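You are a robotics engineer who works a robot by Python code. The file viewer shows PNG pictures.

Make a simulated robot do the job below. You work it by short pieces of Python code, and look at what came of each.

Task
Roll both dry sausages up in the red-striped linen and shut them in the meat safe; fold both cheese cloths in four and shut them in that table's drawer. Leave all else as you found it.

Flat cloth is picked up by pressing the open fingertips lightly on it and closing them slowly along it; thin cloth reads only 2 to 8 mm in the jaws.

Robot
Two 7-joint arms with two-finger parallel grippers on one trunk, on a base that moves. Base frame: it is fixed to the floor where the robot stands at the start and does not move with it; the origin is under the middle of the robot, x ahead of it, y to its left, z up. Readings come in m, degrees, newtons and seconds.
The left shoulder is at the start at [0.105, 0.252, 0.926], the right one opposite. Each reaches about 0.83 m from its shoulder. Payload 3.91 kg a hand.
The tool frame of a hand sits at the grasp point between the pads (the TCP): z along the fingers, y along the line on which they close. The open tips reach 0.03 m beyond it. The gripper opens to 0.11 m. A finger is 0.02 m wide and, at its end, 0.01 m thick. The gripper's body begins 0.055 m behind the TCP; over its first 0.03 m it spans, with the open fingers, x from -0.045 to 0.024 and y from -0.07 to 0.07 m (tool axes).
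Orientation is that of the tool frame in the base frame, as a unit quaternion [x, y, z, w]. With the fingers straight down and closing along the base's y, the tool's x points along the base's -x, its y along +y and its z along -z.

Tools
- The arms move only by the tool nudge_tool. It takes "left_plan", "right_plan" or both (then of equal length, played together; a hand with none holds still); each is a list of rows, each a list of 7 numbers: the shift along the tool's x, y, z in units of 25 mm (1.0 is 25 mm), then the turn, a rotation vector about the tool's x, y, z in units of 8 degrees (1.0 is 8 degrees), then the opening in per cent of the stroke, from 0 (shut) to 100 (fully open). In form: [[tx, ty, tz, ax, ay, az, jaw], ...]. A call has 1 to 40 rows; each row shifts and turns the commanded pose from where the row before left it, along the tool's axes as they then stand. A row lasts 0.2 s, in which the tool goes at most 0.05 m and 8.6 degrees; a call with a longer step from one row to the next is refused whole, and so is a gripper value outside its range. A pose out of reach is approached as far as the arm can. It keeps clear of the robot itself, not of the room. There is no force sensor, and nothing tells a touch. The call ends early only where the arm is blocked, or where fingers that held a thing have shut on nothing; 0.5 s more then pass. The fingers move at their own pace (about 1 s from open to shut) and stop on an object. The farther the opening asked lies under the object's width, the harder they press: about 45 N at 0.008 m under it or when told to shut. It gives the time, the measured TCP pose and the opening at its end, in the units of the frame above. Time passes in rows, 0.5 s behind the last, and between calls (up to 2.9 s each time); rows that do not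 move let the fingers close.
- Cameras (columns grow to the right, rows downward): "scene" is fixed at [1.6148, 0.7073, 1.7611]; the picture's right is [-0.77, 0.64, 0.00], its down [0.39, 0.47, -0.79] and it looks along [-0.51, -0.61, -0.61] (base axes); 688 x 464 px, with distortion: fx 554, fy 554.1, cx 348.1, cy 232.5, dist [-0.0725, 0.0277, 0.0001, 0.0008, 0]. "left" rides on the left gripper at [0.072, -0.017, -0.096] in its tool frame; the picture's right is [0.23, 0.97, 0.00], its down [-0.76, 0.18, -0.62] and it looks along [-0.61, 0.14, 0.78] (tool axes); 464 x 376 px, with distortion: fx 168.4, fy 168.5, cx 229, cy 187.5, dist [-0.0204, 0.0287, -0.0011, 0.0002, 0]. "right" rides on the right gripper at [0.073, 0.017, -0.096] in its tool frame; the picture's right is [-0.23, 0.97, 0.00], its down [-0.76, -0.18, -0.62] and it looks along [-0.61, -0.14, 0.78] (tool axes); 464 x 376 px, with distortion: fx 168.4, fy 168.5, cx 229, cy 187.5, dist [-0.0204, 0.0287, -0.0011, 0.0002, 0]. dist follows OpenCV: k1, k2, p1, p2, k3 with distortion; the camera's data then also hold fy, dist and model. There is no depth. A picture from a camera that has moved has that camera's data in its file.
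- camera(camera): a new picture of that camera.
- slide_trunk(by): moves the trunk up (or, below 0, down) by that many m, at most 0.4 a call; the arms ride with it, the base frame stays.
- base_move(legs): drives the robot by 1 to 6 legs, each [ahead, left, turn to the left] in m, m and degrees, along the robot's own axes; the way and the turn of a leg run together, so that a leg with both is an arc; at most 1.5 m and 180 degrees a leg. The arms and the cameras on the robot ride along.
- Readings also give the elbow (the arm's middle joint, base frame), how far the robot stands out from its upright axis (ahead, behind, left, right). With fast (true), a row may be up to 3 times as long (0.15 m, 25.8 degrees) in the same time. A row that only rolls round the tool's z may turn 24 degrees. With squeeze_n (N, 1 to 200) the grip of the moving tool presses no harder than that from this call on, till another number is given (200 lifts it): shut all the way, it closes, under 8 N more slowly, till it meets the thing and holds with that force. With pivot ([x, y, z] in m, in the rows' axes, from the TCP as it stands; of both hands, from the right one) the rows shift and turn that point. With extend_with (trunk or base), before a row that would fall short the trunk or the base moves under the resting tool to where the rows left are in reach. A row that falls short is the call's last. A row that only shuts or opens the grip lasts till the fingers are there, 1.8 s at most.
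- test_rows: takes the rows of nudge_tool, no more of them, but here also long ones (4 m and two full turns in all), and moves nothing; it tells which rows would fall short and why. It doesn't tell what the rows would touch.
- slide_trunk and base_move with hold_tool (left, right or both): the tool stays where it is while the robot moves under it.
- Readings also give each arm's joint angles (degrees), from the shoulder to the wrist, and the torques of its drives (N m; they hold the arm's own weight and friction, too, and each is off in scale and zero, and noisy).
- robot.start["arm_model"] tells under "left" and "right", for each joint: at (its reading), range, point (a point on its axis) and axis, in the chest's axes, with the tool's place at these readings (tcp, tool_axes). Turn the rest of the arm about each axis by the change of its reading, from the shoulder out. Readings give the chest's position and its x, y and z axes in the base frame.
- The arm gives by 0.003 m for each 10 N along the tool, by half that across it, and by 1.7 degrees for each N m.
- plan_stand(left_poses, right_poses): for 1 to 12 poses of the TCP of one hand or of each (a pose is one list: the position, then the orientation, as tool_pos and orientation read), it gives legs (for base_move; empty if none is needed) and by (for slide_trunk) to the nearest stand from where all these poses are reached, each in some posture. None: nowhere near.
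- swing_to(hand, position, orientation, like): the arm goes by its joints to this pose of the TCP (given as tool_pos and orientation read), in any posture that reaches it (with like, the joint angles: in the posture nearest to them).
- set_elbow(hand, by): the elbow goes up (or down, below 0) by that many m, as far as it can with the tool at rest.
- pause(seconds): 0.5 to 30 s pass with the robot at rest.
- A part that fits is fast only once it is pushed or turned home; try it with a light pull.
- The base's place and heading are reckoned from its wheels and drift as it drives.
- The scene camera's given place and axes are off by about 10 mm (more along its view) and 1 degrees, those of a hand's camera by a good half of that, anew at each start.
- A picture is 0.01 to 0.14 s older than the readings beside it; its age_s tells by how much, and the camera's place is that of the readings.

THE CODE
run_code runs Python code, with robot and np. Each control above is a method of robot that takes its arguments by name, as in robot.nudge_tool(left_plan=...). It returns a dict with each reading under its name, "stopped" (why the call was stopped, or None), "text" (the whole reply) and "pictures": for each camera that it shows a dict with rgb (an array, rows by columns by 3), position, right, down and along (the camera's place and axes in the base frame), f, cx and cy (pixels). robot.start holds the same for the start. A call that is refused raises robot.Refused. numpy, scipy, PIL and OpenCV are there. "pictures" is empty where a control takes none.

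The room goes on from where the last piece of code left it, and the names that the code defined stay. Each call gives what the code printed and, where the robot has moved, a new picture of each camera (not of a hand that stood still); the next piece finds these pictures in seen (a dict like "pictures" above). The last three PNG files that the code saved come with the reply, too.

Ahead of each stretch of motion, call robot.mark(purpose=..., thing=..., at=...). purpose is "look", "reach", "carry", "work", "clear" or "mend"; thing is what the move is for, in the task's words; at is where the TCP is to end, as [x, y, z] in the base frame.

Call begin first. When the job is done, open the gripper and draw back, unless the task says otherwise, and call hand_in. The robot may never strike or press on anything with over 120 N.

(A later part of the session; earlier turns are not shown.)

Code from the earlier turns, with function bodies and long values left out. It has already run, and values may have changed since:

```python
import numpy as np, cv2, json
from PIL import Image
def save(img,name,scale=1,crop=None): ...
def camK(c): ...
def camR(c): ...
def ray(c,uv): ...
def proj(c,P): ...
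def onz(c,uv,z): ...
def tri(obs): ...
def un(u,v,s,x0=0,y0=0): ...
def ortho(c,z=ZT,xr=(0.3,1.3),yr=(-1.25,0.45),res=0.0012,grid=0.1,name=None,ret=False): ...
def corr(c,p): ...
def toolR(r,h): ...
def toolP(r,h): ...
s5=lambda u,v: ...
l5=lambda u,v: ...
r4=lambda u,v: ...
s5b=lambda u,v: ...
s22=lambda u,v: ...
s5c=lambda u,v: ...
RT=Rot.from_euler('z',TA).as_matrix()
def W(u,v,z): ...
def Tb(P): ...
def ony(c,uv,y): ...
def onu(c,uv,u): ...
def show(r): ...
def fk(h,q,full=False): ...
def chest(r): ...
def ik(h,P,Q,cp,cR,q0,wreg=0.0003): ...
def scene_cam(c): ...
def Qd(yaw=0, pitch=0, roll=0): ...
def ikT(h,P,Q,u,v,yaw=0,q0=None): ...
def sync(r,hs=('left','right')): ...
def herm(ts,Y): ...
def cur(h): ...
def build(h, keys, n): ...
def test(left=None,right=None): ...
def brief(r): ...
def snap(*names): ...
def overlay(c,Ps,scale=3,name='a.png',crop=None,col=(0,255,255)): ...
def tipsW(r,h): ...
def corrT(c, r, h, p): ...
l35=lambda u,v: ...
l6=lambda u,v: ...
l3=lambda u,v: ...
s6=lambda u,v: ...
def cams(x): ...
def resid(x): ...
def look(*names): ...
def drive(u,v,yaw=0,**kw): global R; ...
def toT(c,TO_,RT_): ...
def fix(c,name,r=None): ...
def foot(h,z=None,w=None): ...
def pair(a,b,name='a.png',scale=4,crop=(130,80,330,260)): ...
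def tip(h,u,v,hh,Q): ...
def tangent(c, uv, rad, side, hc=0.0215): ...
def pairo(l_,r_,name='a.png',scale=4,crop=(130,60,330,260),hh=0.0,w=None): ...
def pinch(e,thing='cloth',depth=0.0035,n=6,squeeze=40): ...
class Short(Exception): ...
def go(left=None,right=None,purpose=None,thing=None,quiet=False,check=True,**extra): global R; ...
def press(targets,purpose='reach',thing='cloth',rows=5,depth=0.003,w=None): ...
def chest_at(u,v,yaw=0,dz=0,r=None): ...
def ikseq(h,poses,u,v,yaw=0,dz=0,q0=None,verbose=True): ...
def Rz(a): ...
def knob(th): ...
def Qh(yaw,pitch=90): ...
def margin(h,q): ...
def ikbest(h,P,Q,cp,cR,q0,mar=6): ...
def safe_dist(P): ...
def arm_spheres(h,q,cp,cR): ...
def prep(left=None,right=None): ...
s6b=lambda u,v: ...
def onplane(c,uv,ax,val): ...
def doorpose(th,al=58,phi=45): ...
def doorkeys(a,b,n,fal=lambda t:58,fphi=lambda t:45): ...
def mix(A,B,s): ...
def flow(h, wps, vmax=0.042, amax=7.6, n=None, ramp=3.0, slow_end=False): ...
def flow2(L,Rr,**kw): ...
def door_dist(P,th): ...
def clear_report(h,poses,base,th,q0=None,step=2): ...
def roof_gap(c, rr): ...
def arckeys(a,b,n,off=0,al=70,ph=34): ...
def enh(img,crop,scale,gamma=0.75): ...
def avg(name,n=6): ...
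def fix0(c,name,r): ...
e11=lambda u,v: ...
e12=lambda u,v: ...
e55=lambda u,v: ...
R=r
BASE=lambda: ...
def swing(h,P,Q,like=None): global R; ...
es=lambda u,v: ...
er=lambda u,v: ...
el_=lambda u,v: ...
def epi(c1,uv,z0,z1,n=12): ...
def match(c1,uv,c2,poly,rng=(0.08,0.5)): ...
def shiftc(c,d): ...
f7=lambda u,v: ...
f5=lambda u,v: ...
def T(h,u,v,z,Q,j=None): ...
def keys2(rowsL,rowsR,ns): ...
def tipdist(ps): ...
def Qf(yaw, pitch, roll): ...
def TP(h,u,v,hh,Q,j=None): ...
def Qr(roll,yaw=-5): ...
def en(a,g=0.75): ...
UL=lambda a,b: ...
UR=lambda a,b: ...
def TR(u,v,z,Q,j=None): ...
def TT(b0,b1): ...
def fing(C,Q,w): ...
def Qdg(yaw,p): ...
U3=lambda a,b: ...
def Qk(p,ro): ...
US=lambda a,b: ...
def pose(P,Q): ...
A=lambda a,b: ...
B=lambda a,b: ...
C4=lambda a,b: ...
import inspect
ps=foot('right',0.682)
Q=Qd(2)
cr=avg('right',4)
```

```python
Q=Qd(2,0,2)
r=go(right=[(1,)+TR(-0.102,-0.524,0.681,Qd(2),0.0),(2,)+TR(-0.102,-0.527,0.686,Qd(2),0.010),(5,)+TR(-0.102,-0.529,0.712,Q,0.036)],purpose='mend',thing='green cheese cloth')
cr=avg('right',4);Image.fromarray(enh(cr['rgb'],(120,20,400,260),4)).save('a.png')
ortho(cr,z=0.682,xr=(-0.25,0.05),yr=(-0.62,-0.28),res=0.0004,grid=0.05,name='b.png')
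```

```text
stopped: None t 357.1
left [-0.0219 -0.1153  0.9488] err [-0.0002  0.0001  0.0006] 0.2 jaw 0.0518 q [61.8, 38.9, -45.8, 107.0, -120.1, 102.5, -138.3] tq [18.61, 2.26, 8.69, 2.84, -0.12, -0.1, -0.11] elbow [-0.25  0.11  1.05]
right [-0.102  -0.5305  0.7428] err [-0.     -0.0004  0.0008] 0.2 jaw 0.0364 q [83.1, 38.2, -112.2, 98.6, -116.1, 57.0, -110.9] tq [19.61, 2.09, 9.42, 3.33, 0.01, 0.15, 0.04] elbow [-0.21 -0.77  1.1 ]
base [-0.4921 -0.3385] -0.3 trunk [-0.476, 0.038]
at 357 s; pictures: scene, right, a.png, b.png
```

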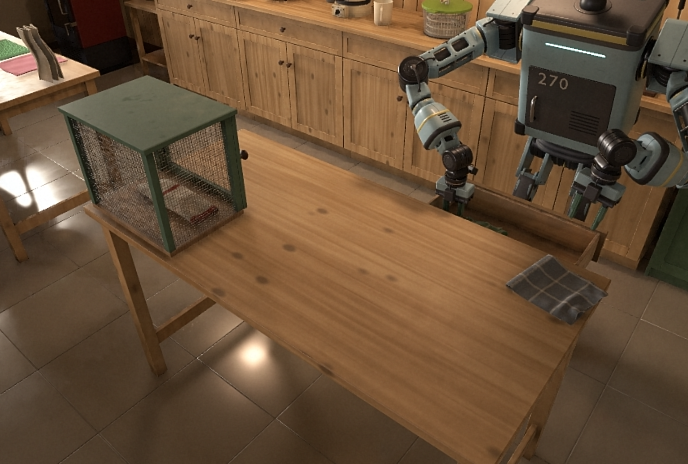

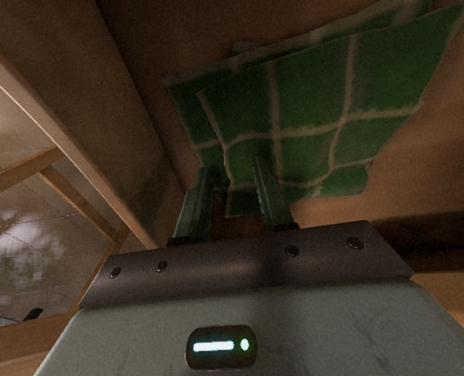

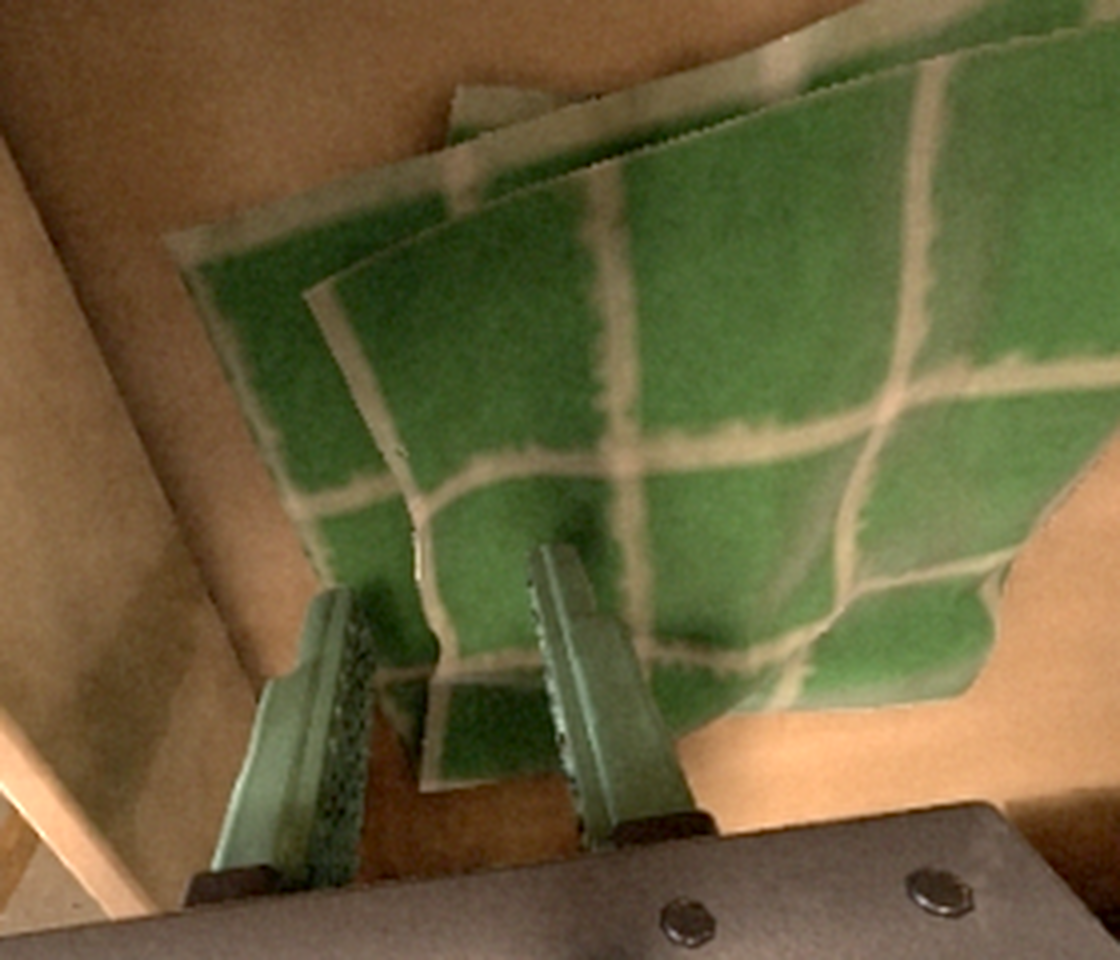

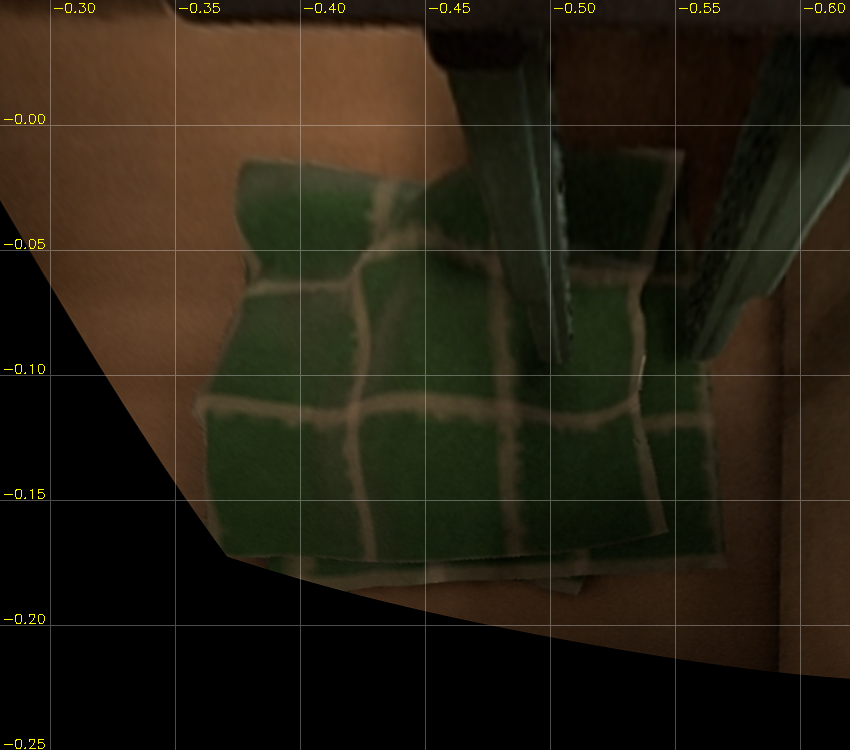

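```python
def footat(u,v,z,Q,w):
    P=np.array([u,v,z])
    return np.array([P+Q@np.array([a,s*(w/2+b),0]) for s in(-1,1) for a in(-.01,.01) for b in (0,.01)])
Q=Qd(0,0,4)
ps=footat(-0.104,-0.533,0.678,Q,0.040);print(ps.round(4))
c=dict(cr);c['rgb']=(np.clip(cr['rgb']/255.*2.0,0,1)**0.8*255).astype(np.uint8)
overlay(c,ps,scale=5,name='a.png',crop=(150,20,400,240))
test(right=[(3,)+TR(-0.104,-0.533,0.688,Q,0.040),(5,)+TR(-0.104,-0.533,0.6725,Q,0.040)])
```

```text
[[-0.094  -0.553   0.6766]
 [-0.094  -0.5629  0.6759]
 [-0.114  -0.553   0.6766]
 [-0.114  -0.5629  0.6759]
 [-0.094  -0.513   0.6794]
 [-0.094  -0.5031  0.6801]
 [-0.114  -0.513   0.6794]
 [-0.114  -0.5031  0.6801]]
every row is in reach
at 357 s; pictures: scene, a.png
```

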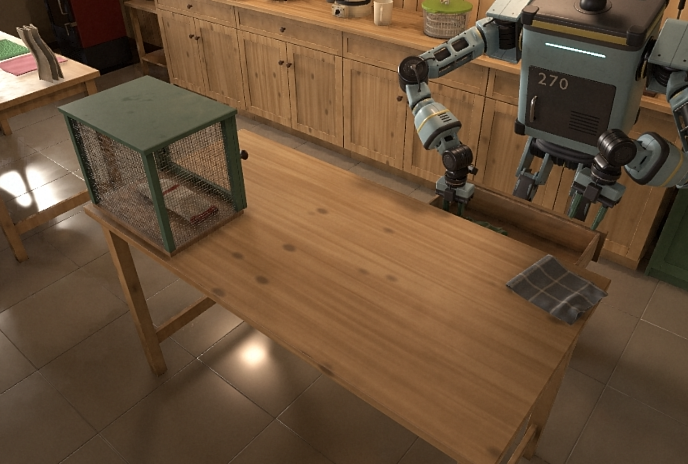

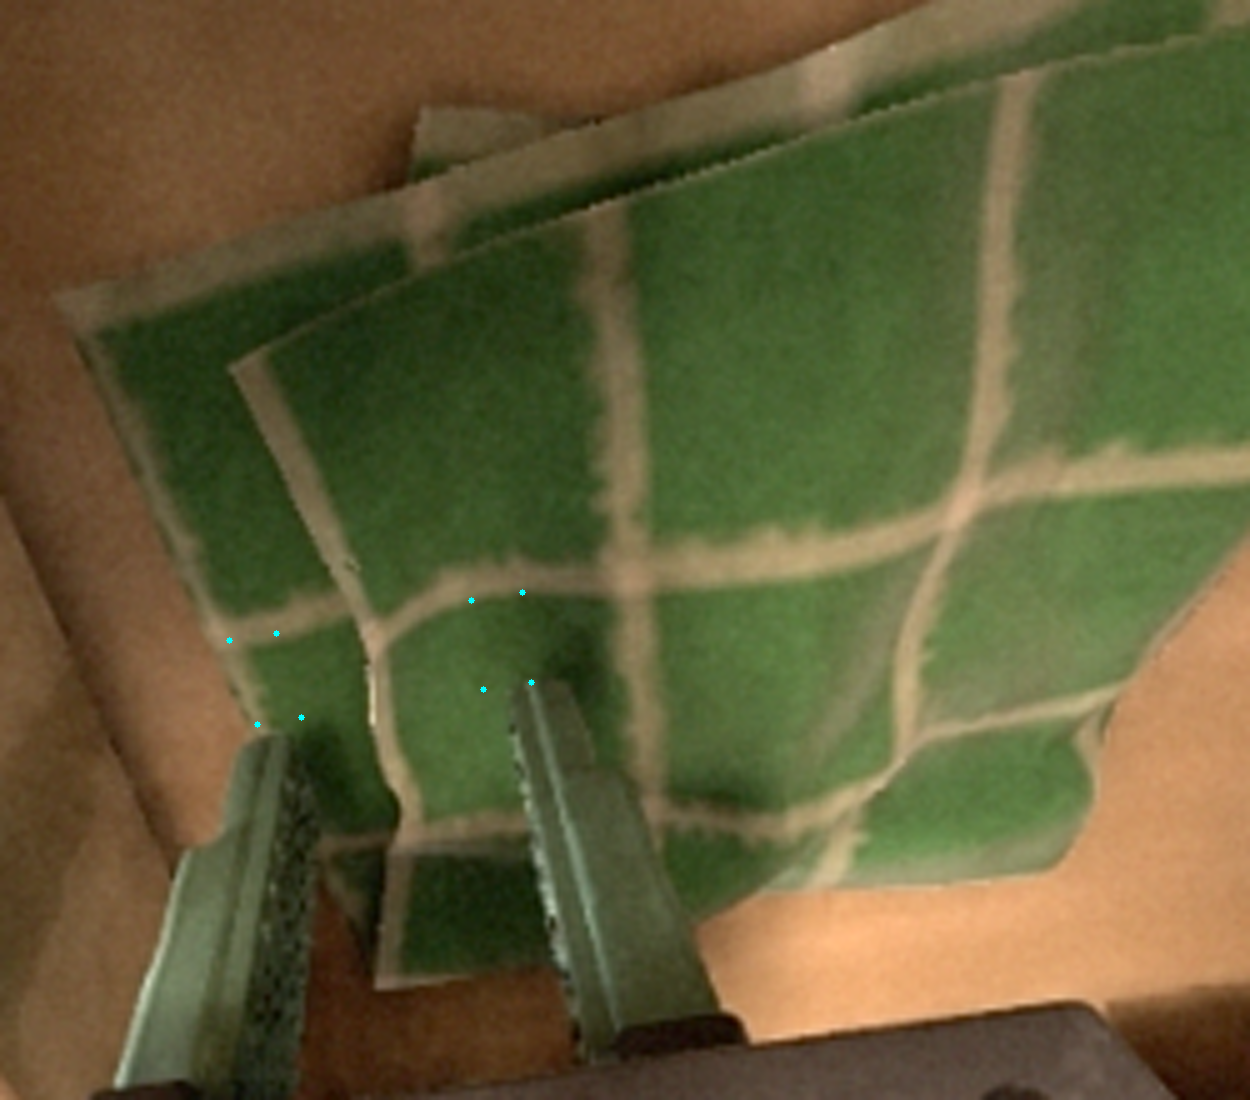

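```python
P,Qc=Tb(toolP(R,'right')),RT.T@toolR(R,'right')
def ray_(c,uv):
    a=onz(c,uv,0.0);o=np.array(c['position']);d=np.array(a)-o;return o,d/np.linalg.norm(d)
def raydir(c,uv):
    K=np.array([[c['f'],0,c['cx']],[0,c.get('fy',c['f']),c['cy']],[0,0,1]]);x=cv2.undistortPoints(np.array([[uv]],float),K,np.array(c['dist']))[0,0]
    d=camR(c).T@np.array([x[0],x[1],1]);return np.array(c['position']),d/np.linalg.norm(d)
for uv in [(108,255),(369,220),(80,305),(413,274)]:
    o,d=raydir(cr,uv);ot=Qc.T@(o-P);dt=Qc.T@d
    t=(-0.055-ot[2])/dt[2];t2=(0.024-ot[0])/dt[0];print(uv,(ot+t*dt).round(3),(ot+t2*dt).round(3))
save((np.clip(cr['rgb']/255.*1.6,0,1)**0.8*255).astype(np.uint8),'a.png',2.5)
```

```text
(108, 255) [ 0.023 -0.053 -0.055] [ 0.024 -0.052 -0.056]
(369, 220) [ 0.021  0.055 -0.055] [ 0.024  0.053 -0.057]
(80, 305) [-0.025 -0.107 -0.055] [ 0.024 -0.05  -0.074]
(413, 274) [-0.028  0.086 -0.055] [ 0.024  0.052 -0.075]
at 357 s; pictures: a.png
```

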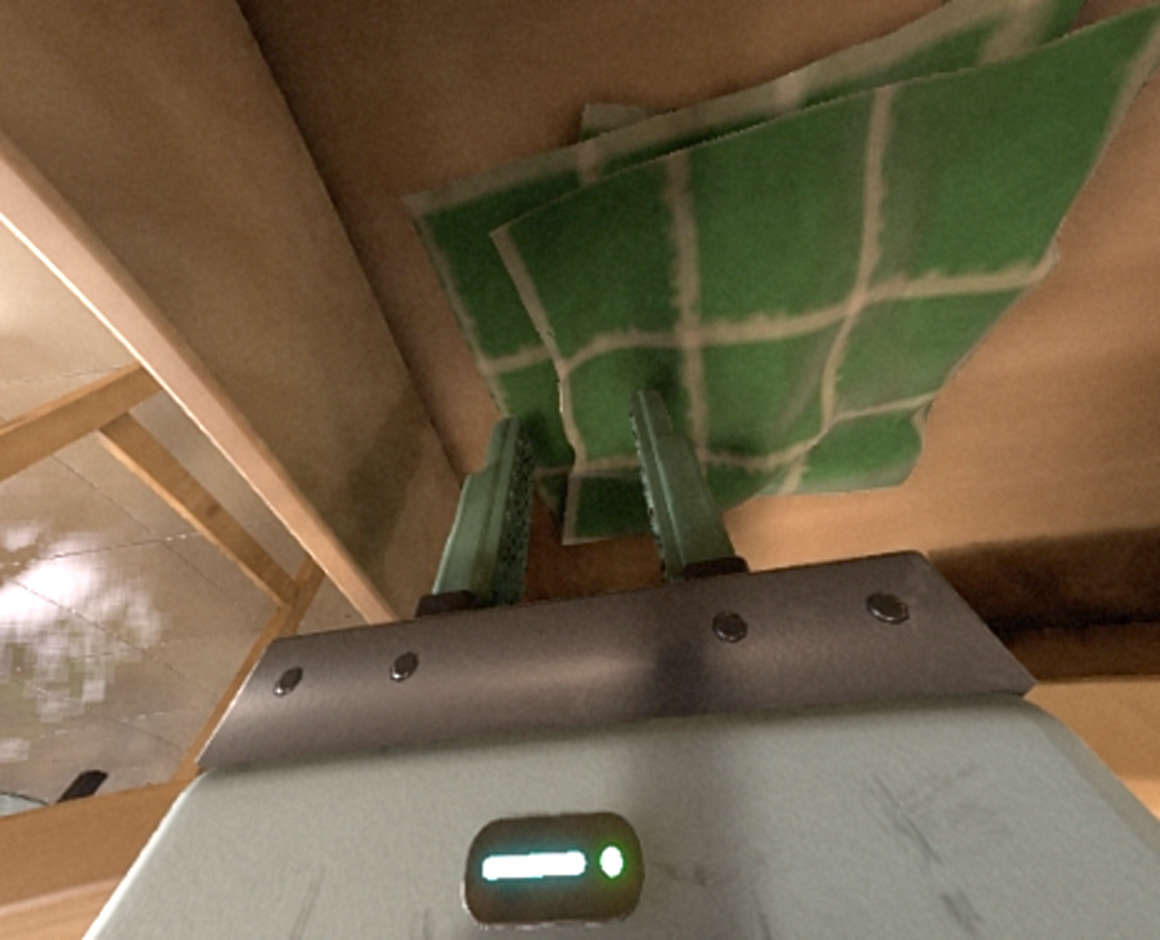

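```python
vw=np.mean([onz(cr,uv,0.675)[1] for uv in [(95,0),(150,125),(183,188)]]);print('wall v',vw)
zt=[onplane(cr,uv,1,vw).round(3) for uv in [(0,52),(80,153),(158,248)]];print(zt)
Q=Qd(0,0,3.5)
corner=np.array([-0.104,-0.5325,0.678])+Q@np.array([0,-0.054,-0.085]);print(corner)
if corner[2]>np.mean([z[2] for z in zt])+0.002 or corner[1]>vw+0.002:
    r=go(right=[(3,)+TR(-0.104,-0.5325,0.688,Q,0.040),(5,)+TR(-0.104,-0.5325,0.6735,Q,0.040)],purpose='mend',thing='green cheese cloth')
    r=go(right=[(8,None,None,0.0)],purpose='work',thing='green cheese cloth',squeeze_n=40)
    cr=avg('right',4);Image.fromarray(enh(cr['rgb'],(120,20,400,260),4)).save('a.png')
```

```text
wall v -0.595218986326179
[array([-0.193, -0.595,  0.759]), array([-0.158, -0.595,  0.763]), array([-0.075, -0.595,  0.762])]
[-0.104  -0.5916  0.7595]
stopped: None t 358.6
left [-0.0226 -0.1152  0.9484] err [-0.001   0.0003  0.0002] 0.2 jaw 0.0518 q [61.7, 38.9, -45.9, 106.9, -120.1, 102.5, -138.3] tq [18.96, 2.07, 8.57, 2.85, -0.09, -0.09, -0.12] elbow [-0.25  0.11  1.05]
right [-0.1041 -0.5347  0.7084] err [-0.0001 -0.0003  0.005 ] 0.5 jaw 0.0396 q [78.9, 36.9, -112.2, 93.1, -117.3, 52.6, -111.2] tq [14.54, 1.09, 5.76, 1.36, -0.36, -0.76, -0.02] elbow [-0.21 -0.76  1.08]
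base [-0.4921 -0.3385] -0.3 trunk [-0.476, 0.038]
stopped: None t 360.5
left [-0.0223 -0.1149  0.9487] err [-0.0006  0.0005  0.0005] 0.2 jaw 0.0518 q [61.7, 38.9, -45.8, 107.0, -120.1, 102.5, -138.3] tq [18.85, 2.5, 8.49, 2.73, -0.12, -0.1, -0.1] elbow [-0.25  0.11  1.05]
right [-0.1035 -0.5324  0.7079] err [0.0005 0.0019 0.0045] 0.2 jaw 0.002 q [78.8, 37.1, -112.1, 93.3, -117.5, 51.9, -111.1] tq [13.89, 3.57, 5.44, 0.6, -0.14, 0.41, -0.07] elbow [-0.21 -0.77  1.08]
base [-0.4921 -0.3384] -0.3 trunk [-0.476, 0.038]
at 361 s; pictures: scene, right, a.png
```

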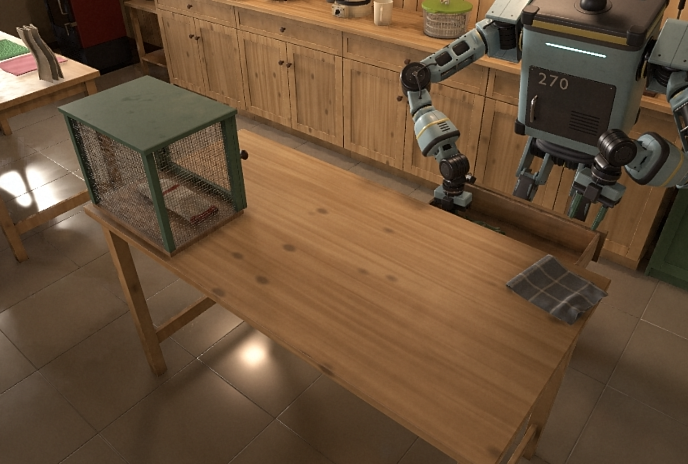

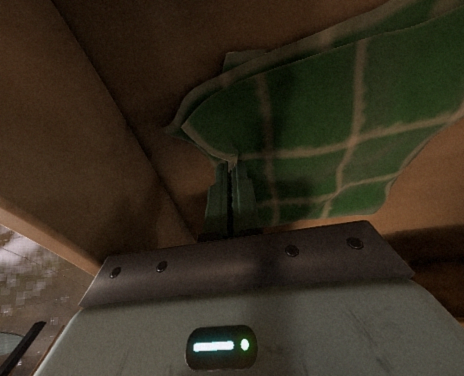

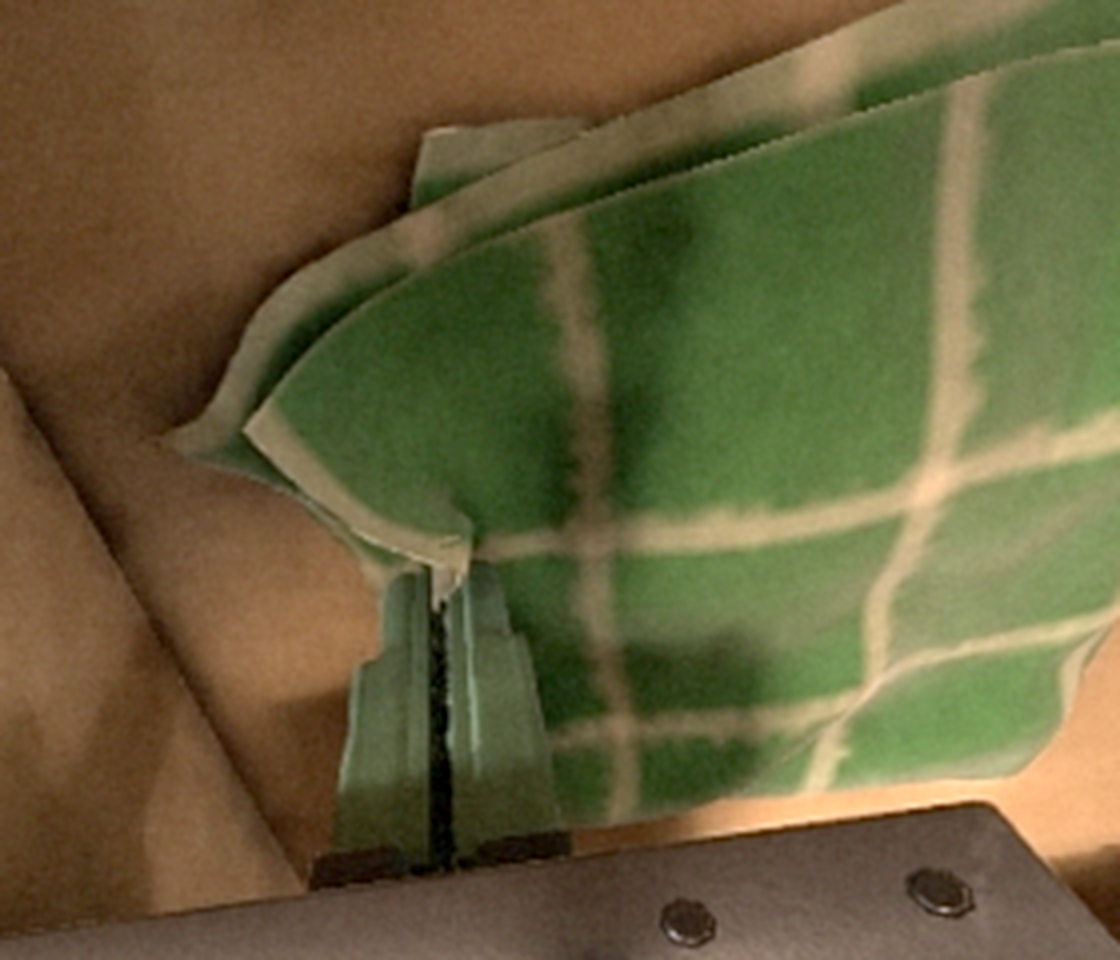

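```python
k=flow('right',[TR(-0.108,-0.528,0.70,Qd(0,0,2),0.0),TR(-0.122,-0.50,0.76,Qd(0),0.0),TR(-0.125,-0.455,0.83,Qd(0),0.0)],vmax=0.028)
r=go(right=k,purpose='mend',thing='green cheese cloth')
cs=avg('scene',4);cl=avg('left',4)
Image.fromarray(enh(cs['rgb'],(410,130,620,300),5)).save('a.png');Image.fromarray(enh(cl['rgb'],(0,0,260,200),4)).save('b.png')
```

```text
stopped: None t 362.7
left [-0.0219 -0.1154  0.9487] err [-0.0002  0.      0.0005] 0.2 jaw 0.0518 q [61.7, 38.9, -45.8, 107.0, -120.1, 102.5, -138.3] tq [18.83, 2.59, 8.62, 3.05, -0.09, -0.09, -0.09] elbow [-0.25  0.11  1.05]
right [-0.1253 -0.4552  0.8615] err [-0.0003 -0.0002  0.0015] 0.4 jaw 0.0018 q [92.8, 33.1, -106.4, 114.5, -110.7, 73.6, -93.8] tq [19.43, 0.52, 10.59, 2.69, 0.06, 0.06, -0.05] elbow [-0.17 -0.74  1.15]
base [-0.4921 -0.3385] -0.3 trunk [-0.476, 0.038]
at 363 s; pictures: scene, right, a.png, b.png
```

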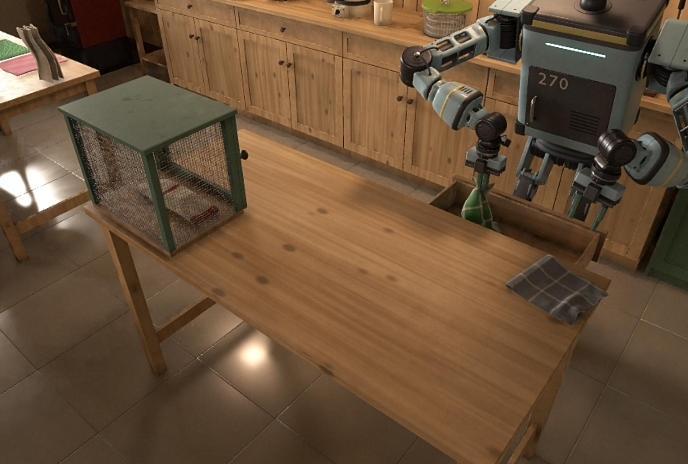

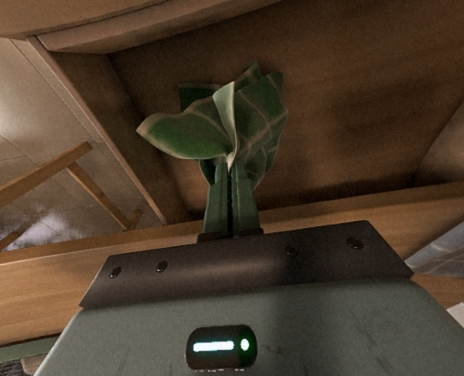

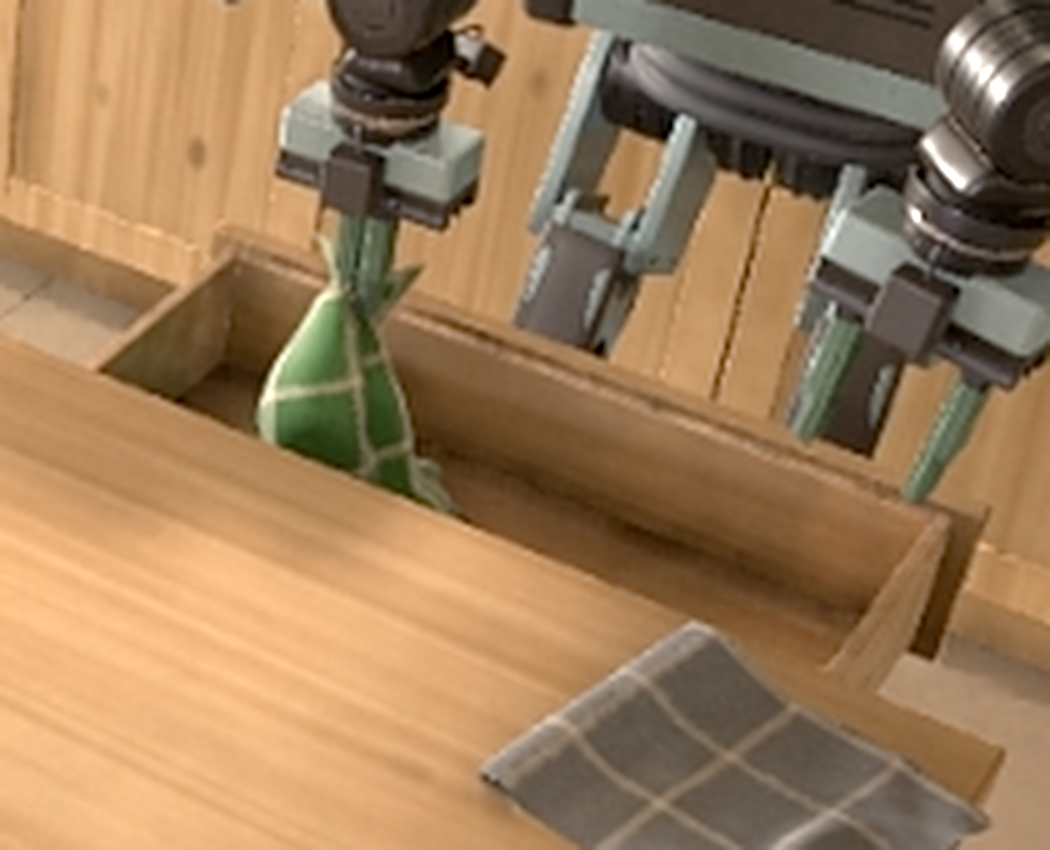

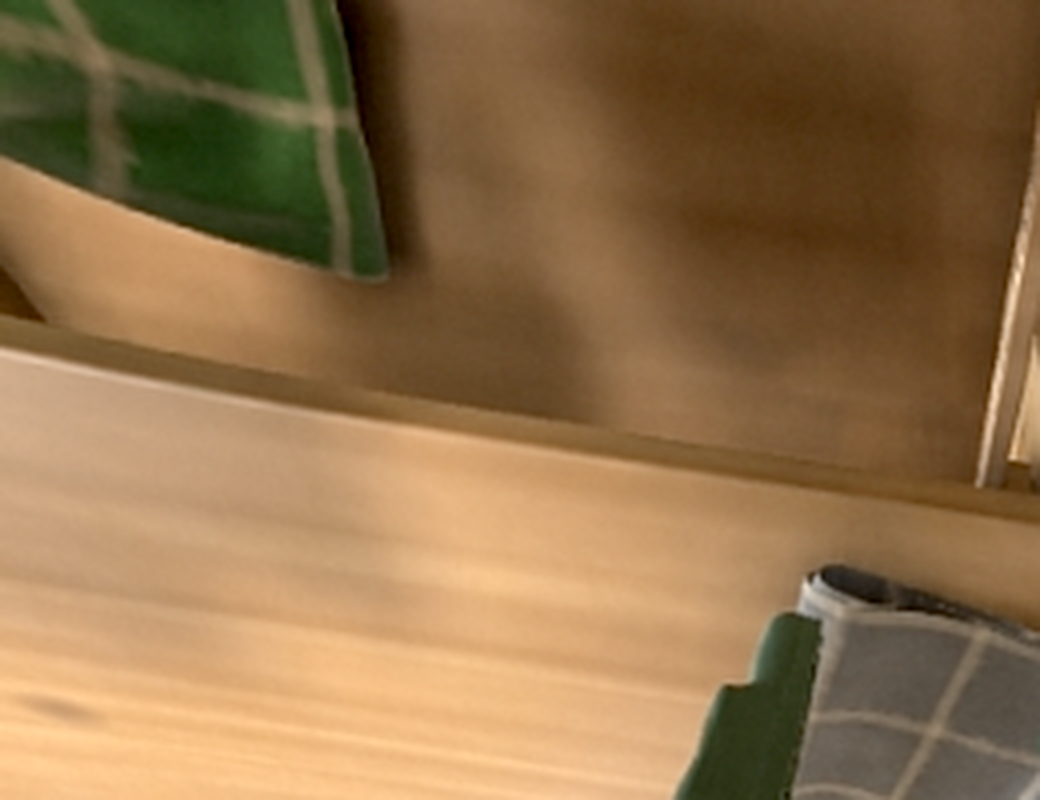

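```python
cr=avg('right',6)
Image.fromarray(enh(cr['rgb'],(110,30,330,230),5)).save('a.png');save(cl['rgb'],'b.png',2)
```

```text
at 363 s; pictures: a.png, b.png
```

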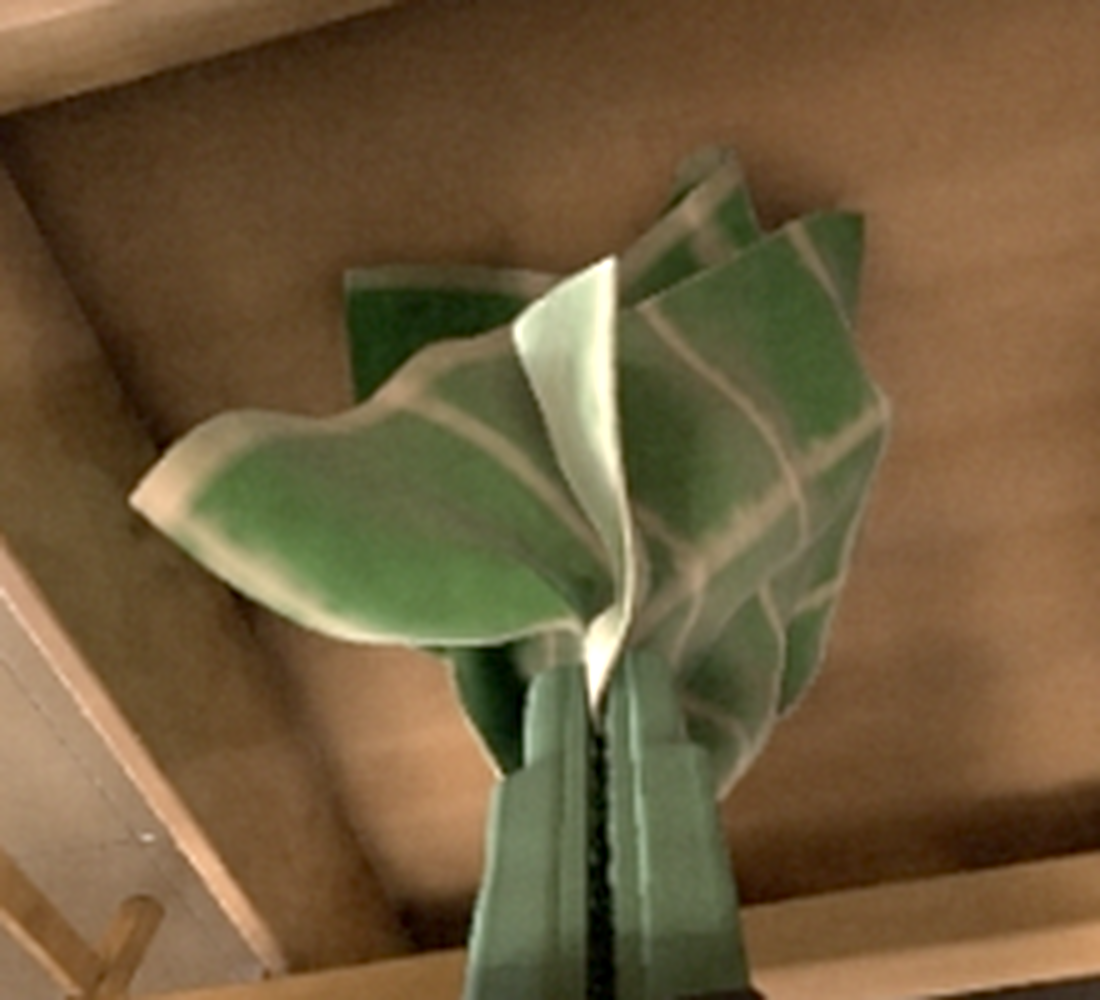

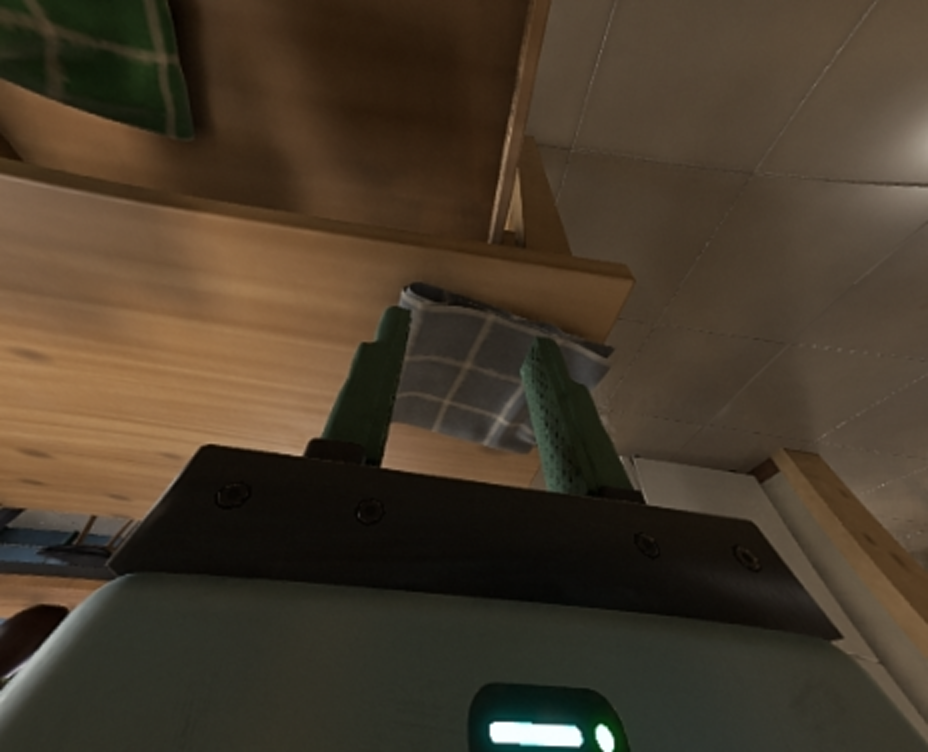

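```python
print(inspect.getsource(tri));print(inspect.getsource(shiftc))
cs=avg('scene',8)
G=Tb(toolP(R,'right'))+0.03*(RT.T@toolR(R,'right'))[:,2]
cs2=shiftc(cs,np.array([-0.010,-0.006,0.010]))
print(G,proj(cs,[G]),proj(cs2,[G]))
def sph(c,uv,C,rad):
    o,d=ray(c,uv);b=d@(o-C)/np.linalg.norm(d);d=d/np.linalg.norm(d);disc=b*b-((o-C)@(o-C)-rad*rad)
    return [(o+d*(-b+s*np.sqrt(max(disc,0)))-C).round(3) for s in(-1,1)],disc>0
print('far corner',sph(cs2,(462.4,213),G,0.09))
print('near3',tri([cs2,cr],[(474,177),(136.6,130)]) if True else 0)
print('near4',tri([cs2,cr],[(494,183.6),(232,82)]))
Image.fromarray(enh(cs['rgb'],(440,150,530,240),11)).save('a.png')
```

```text
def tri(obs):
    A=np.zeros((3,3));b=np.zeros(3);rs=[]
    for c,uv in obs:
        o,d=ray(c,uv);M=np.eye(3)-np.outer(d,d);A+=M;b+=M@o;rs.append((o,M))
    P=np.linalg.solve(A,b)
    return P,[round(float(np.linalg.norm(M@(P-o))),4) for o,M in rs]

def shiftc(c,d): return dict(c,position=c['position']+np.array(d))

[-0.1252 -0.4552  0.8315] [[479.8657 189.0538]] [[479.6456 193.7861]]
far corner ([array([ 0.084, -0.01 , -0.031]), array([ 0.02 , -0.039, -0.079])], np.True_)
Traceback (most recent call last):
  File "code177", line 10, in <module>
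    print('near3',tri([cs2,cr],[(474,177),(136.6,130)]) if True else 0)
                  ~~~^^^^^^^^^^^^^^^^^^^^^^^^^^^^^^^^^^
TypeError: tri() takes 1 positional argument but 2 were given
at 363 s; pictures: none, as the robot has not moved
```

```python
for cc in (cs,cs2):
    print('near3',tri([(cc,(474,177)),(cr,(136.6,130))]))
    print('near4',tri([(cc,(494,183.6)),(cr,(232,82))]))
Image.fromarray(enh(cs['rgb'],(440,150,530,240),11)).save('a.png')
print(proj(cr,[G+np.array([0.084,-0.01,-0.031]),G+np.array([0.02,-0.039,-0.079]),G+np.array([0.05,-0.025,-0.055])]))
```

```text
near3 (array([-0.1783, -0.5083,  0.8343]), [0.0053, 0.0053])
near4 (array([-0.1903, -0.4395,  0.8262]), [0.0013, 0.0013])
near3 (array([-0.1804, -0.5065,  0.8469]), [0.0003, 0.0003])
near4 (array([-0.1917, -0.4407,  0.8419]), [0.0, 0.0])
[[237.4181 211.3306]
 [205.3818 156.7682]
 [220.5726 182.8276]]
at 363 s; pictures: a.png
```

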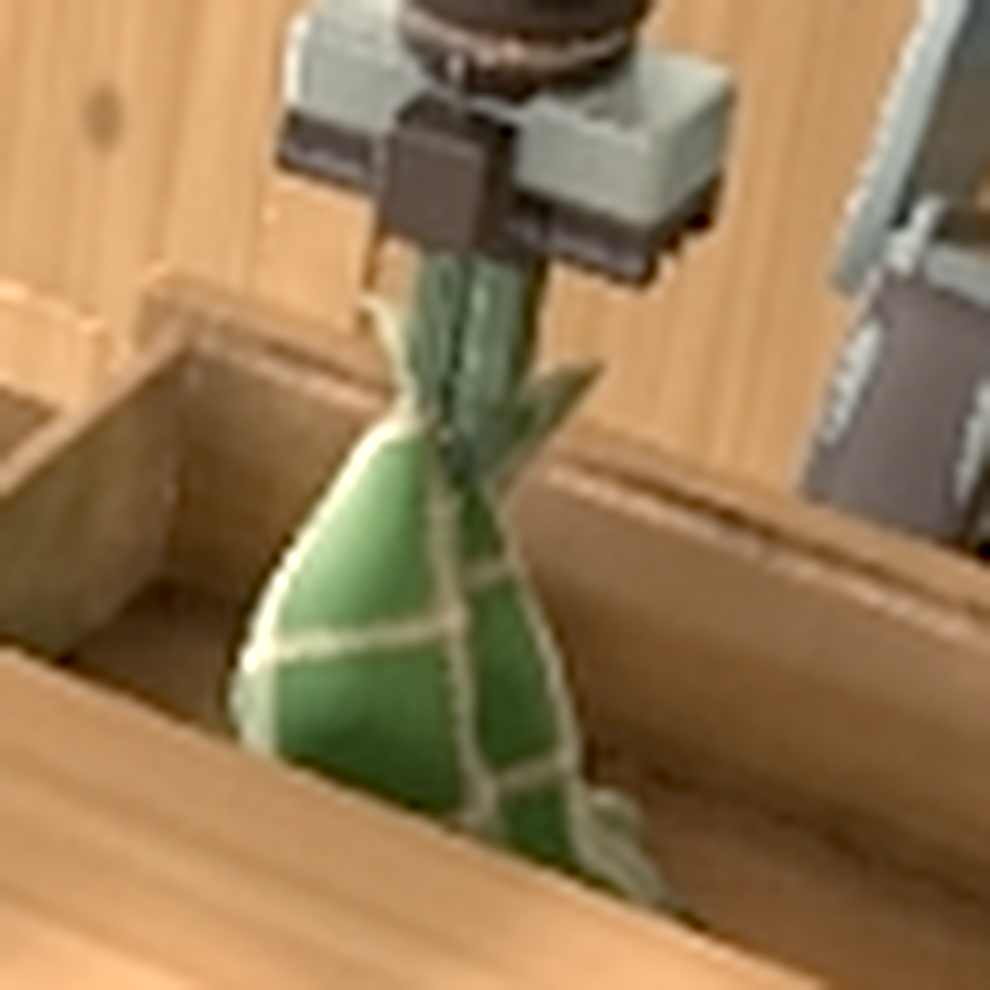

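```python
print('free end near corner',onz(cr,(179.4,84),0.678))
k=flow('right',[TR(-0.125,-0.465,0.90,Qd(0),0.0),TR(-0.125,-0.485,0.975,Qd(0),0.0)],vmax=0.03)
r=go(right=k,purpose='mend',thing='green cheese cloth')
cs=avg('scene',6);cl=avg('left',4);cr=avg('right',4)
Image.fromarray(enh(cs['rgb'],(430,110,550,250),7)).save('a.png');Image.fromarray(enh(cl['rgb'],(0,0,260,200),4)).save('b.png');Image.fromarray(enh(cr['rgb'],(110,30,330,230),5)).save('c.png')
```

```text
free end near corner [-0.1869 -0.514   0.678 ]
stopped: None t 365.1
left [-0.022  -0.1153  0.9485] err [-0.0004  0.0002  0.0003] 0.1 jaw 0.0518 q [61.9, 38.9, -45.7, 107.2, -120.0, 102.7, -138.2] tq [19.58, 2.27, 8.62, 2.77, -0.1, -0.08, -0.09] elbow [-0.25  0.11  1.05]
right [-0.1267 -0.4853  1.0055] err [-0.0017 -0.0003  0.0005] 0.2 jaw 0.0018 q [107.8, 41.6, -96.9, 125.1, -92.3, 84.6, -96.7] tq [19.37, 0.02, 10.95, -0.07, 0.0, 0.19, -0.01] elbow [-0.19 -0.79  1.23]
base [-0.4921 -0.3385] -0.3 trunk [-0.476, 0.038]
at 365 s; pictures: scene, right, a.png, b.png, c.png
```

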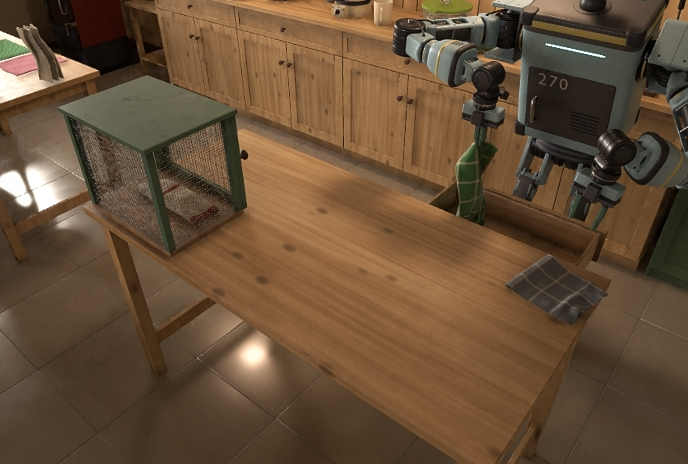

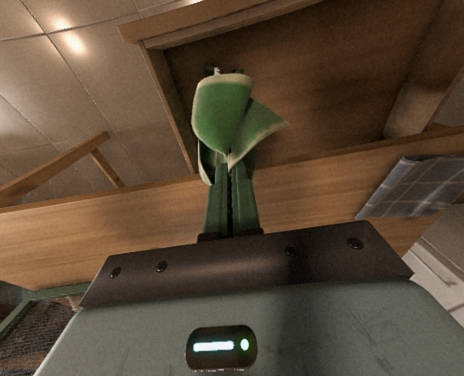

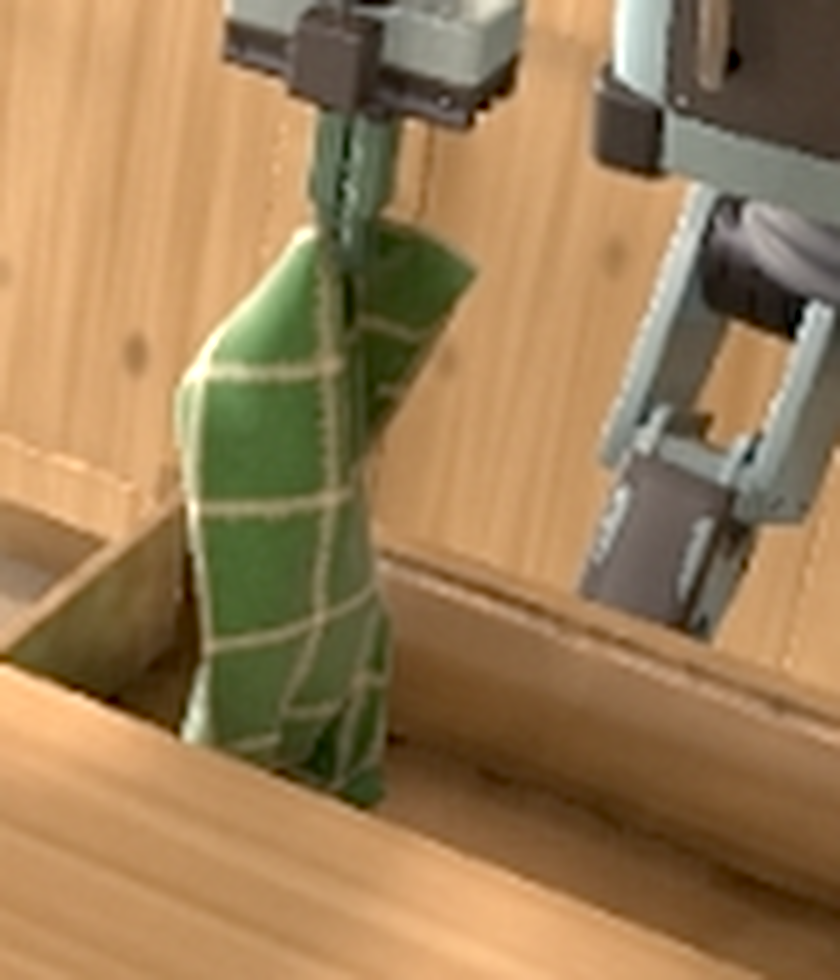

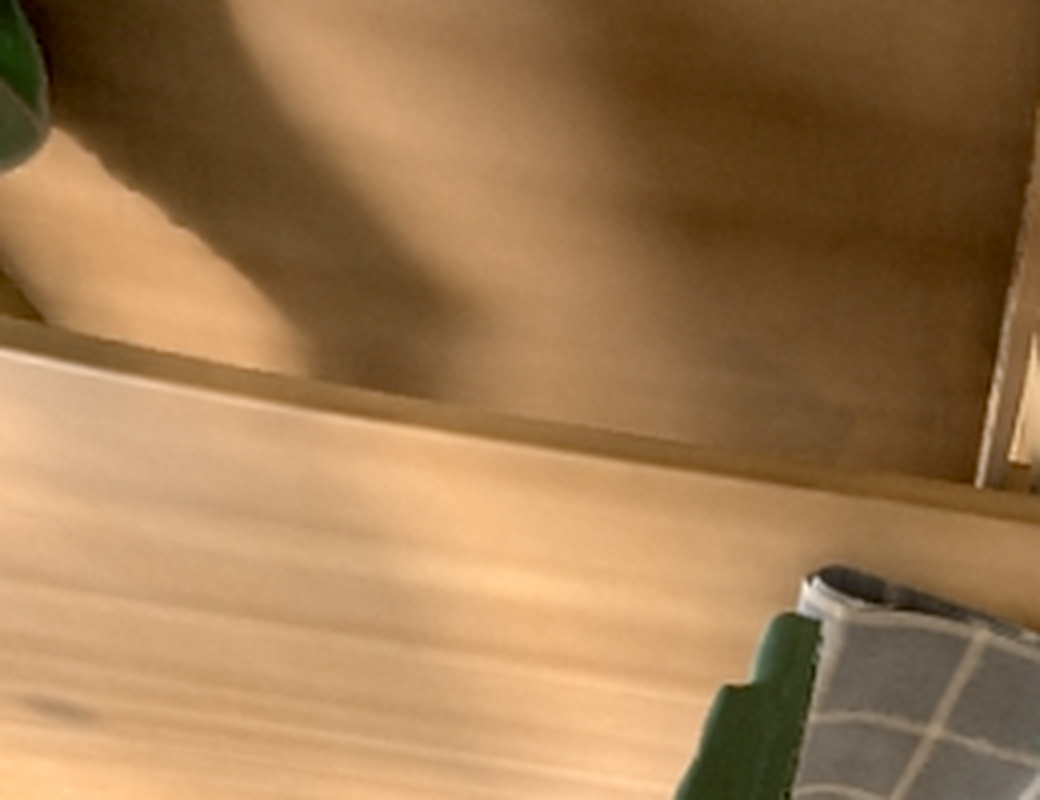

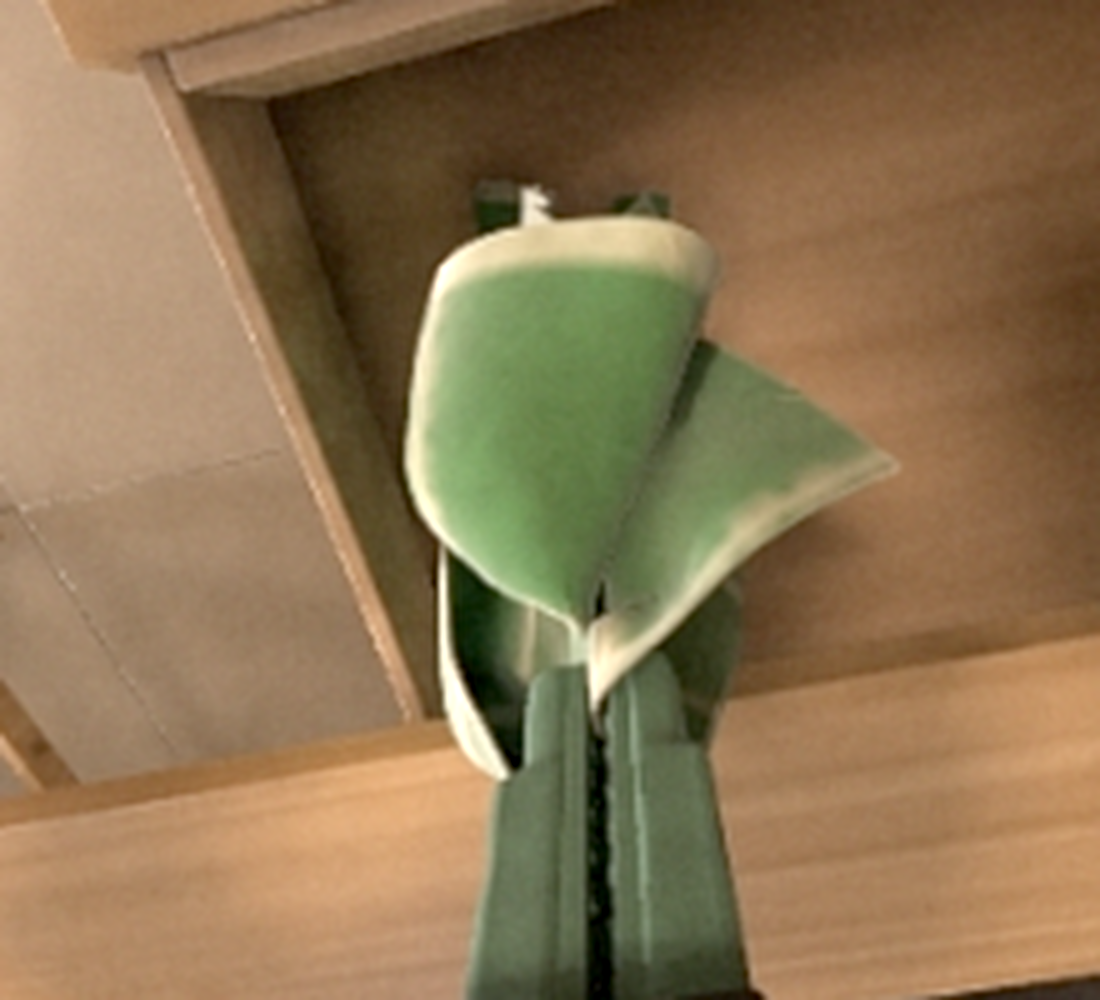

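```python
k=flow('right',[TR(-0.125,-0.485,1.075,Qd(0),0.0)],vmax=0.04,ramp=2)
r=go(right=k,purpose='mend',thing='green cheese cloth')
cs=avg('scene',6);cl=avg('left',4);cr=avg('right',4)
Image.fromarray(enh(cs['rgb'],(430,90,550,240),7)).save('a.png');Image.fromarray(enh(cr['rgb'],(110,30,330,230),5)).save('c.png')
```

```text
stopped: None t 367.0
left [-0.022  -0.1155  0.9485] err [-0.0003 -0.      0.0003] 0.1 jaw 0.0518 q [61.9, 38.9, -45.7, 107.2, -120.0, 102.7, -138.2] tq [19.32, 2.3, 8.8, 2.8, -0.08, -0.09, -0.13] elbow [-0.25  0.11  1.05]
right [-0.1256 -0.4852  1.1054] err [-0.0006 -0.0002  0.0004] 0.2 jaw 0.0018 q [118.2, 41.4, -89.6, 123.5, -77.7, 92.0, -98.0] tq [19.3, -0.56, 11.3, -2.39, 0.19, 0.22, -0.04] elbow [-0.2  -0.78  1.28]
base [-0.4921 -0.3385] -0.3 trunk [-0.476, 0.038]
at 367 s; pictures: scene, right, a.png, c.png
```

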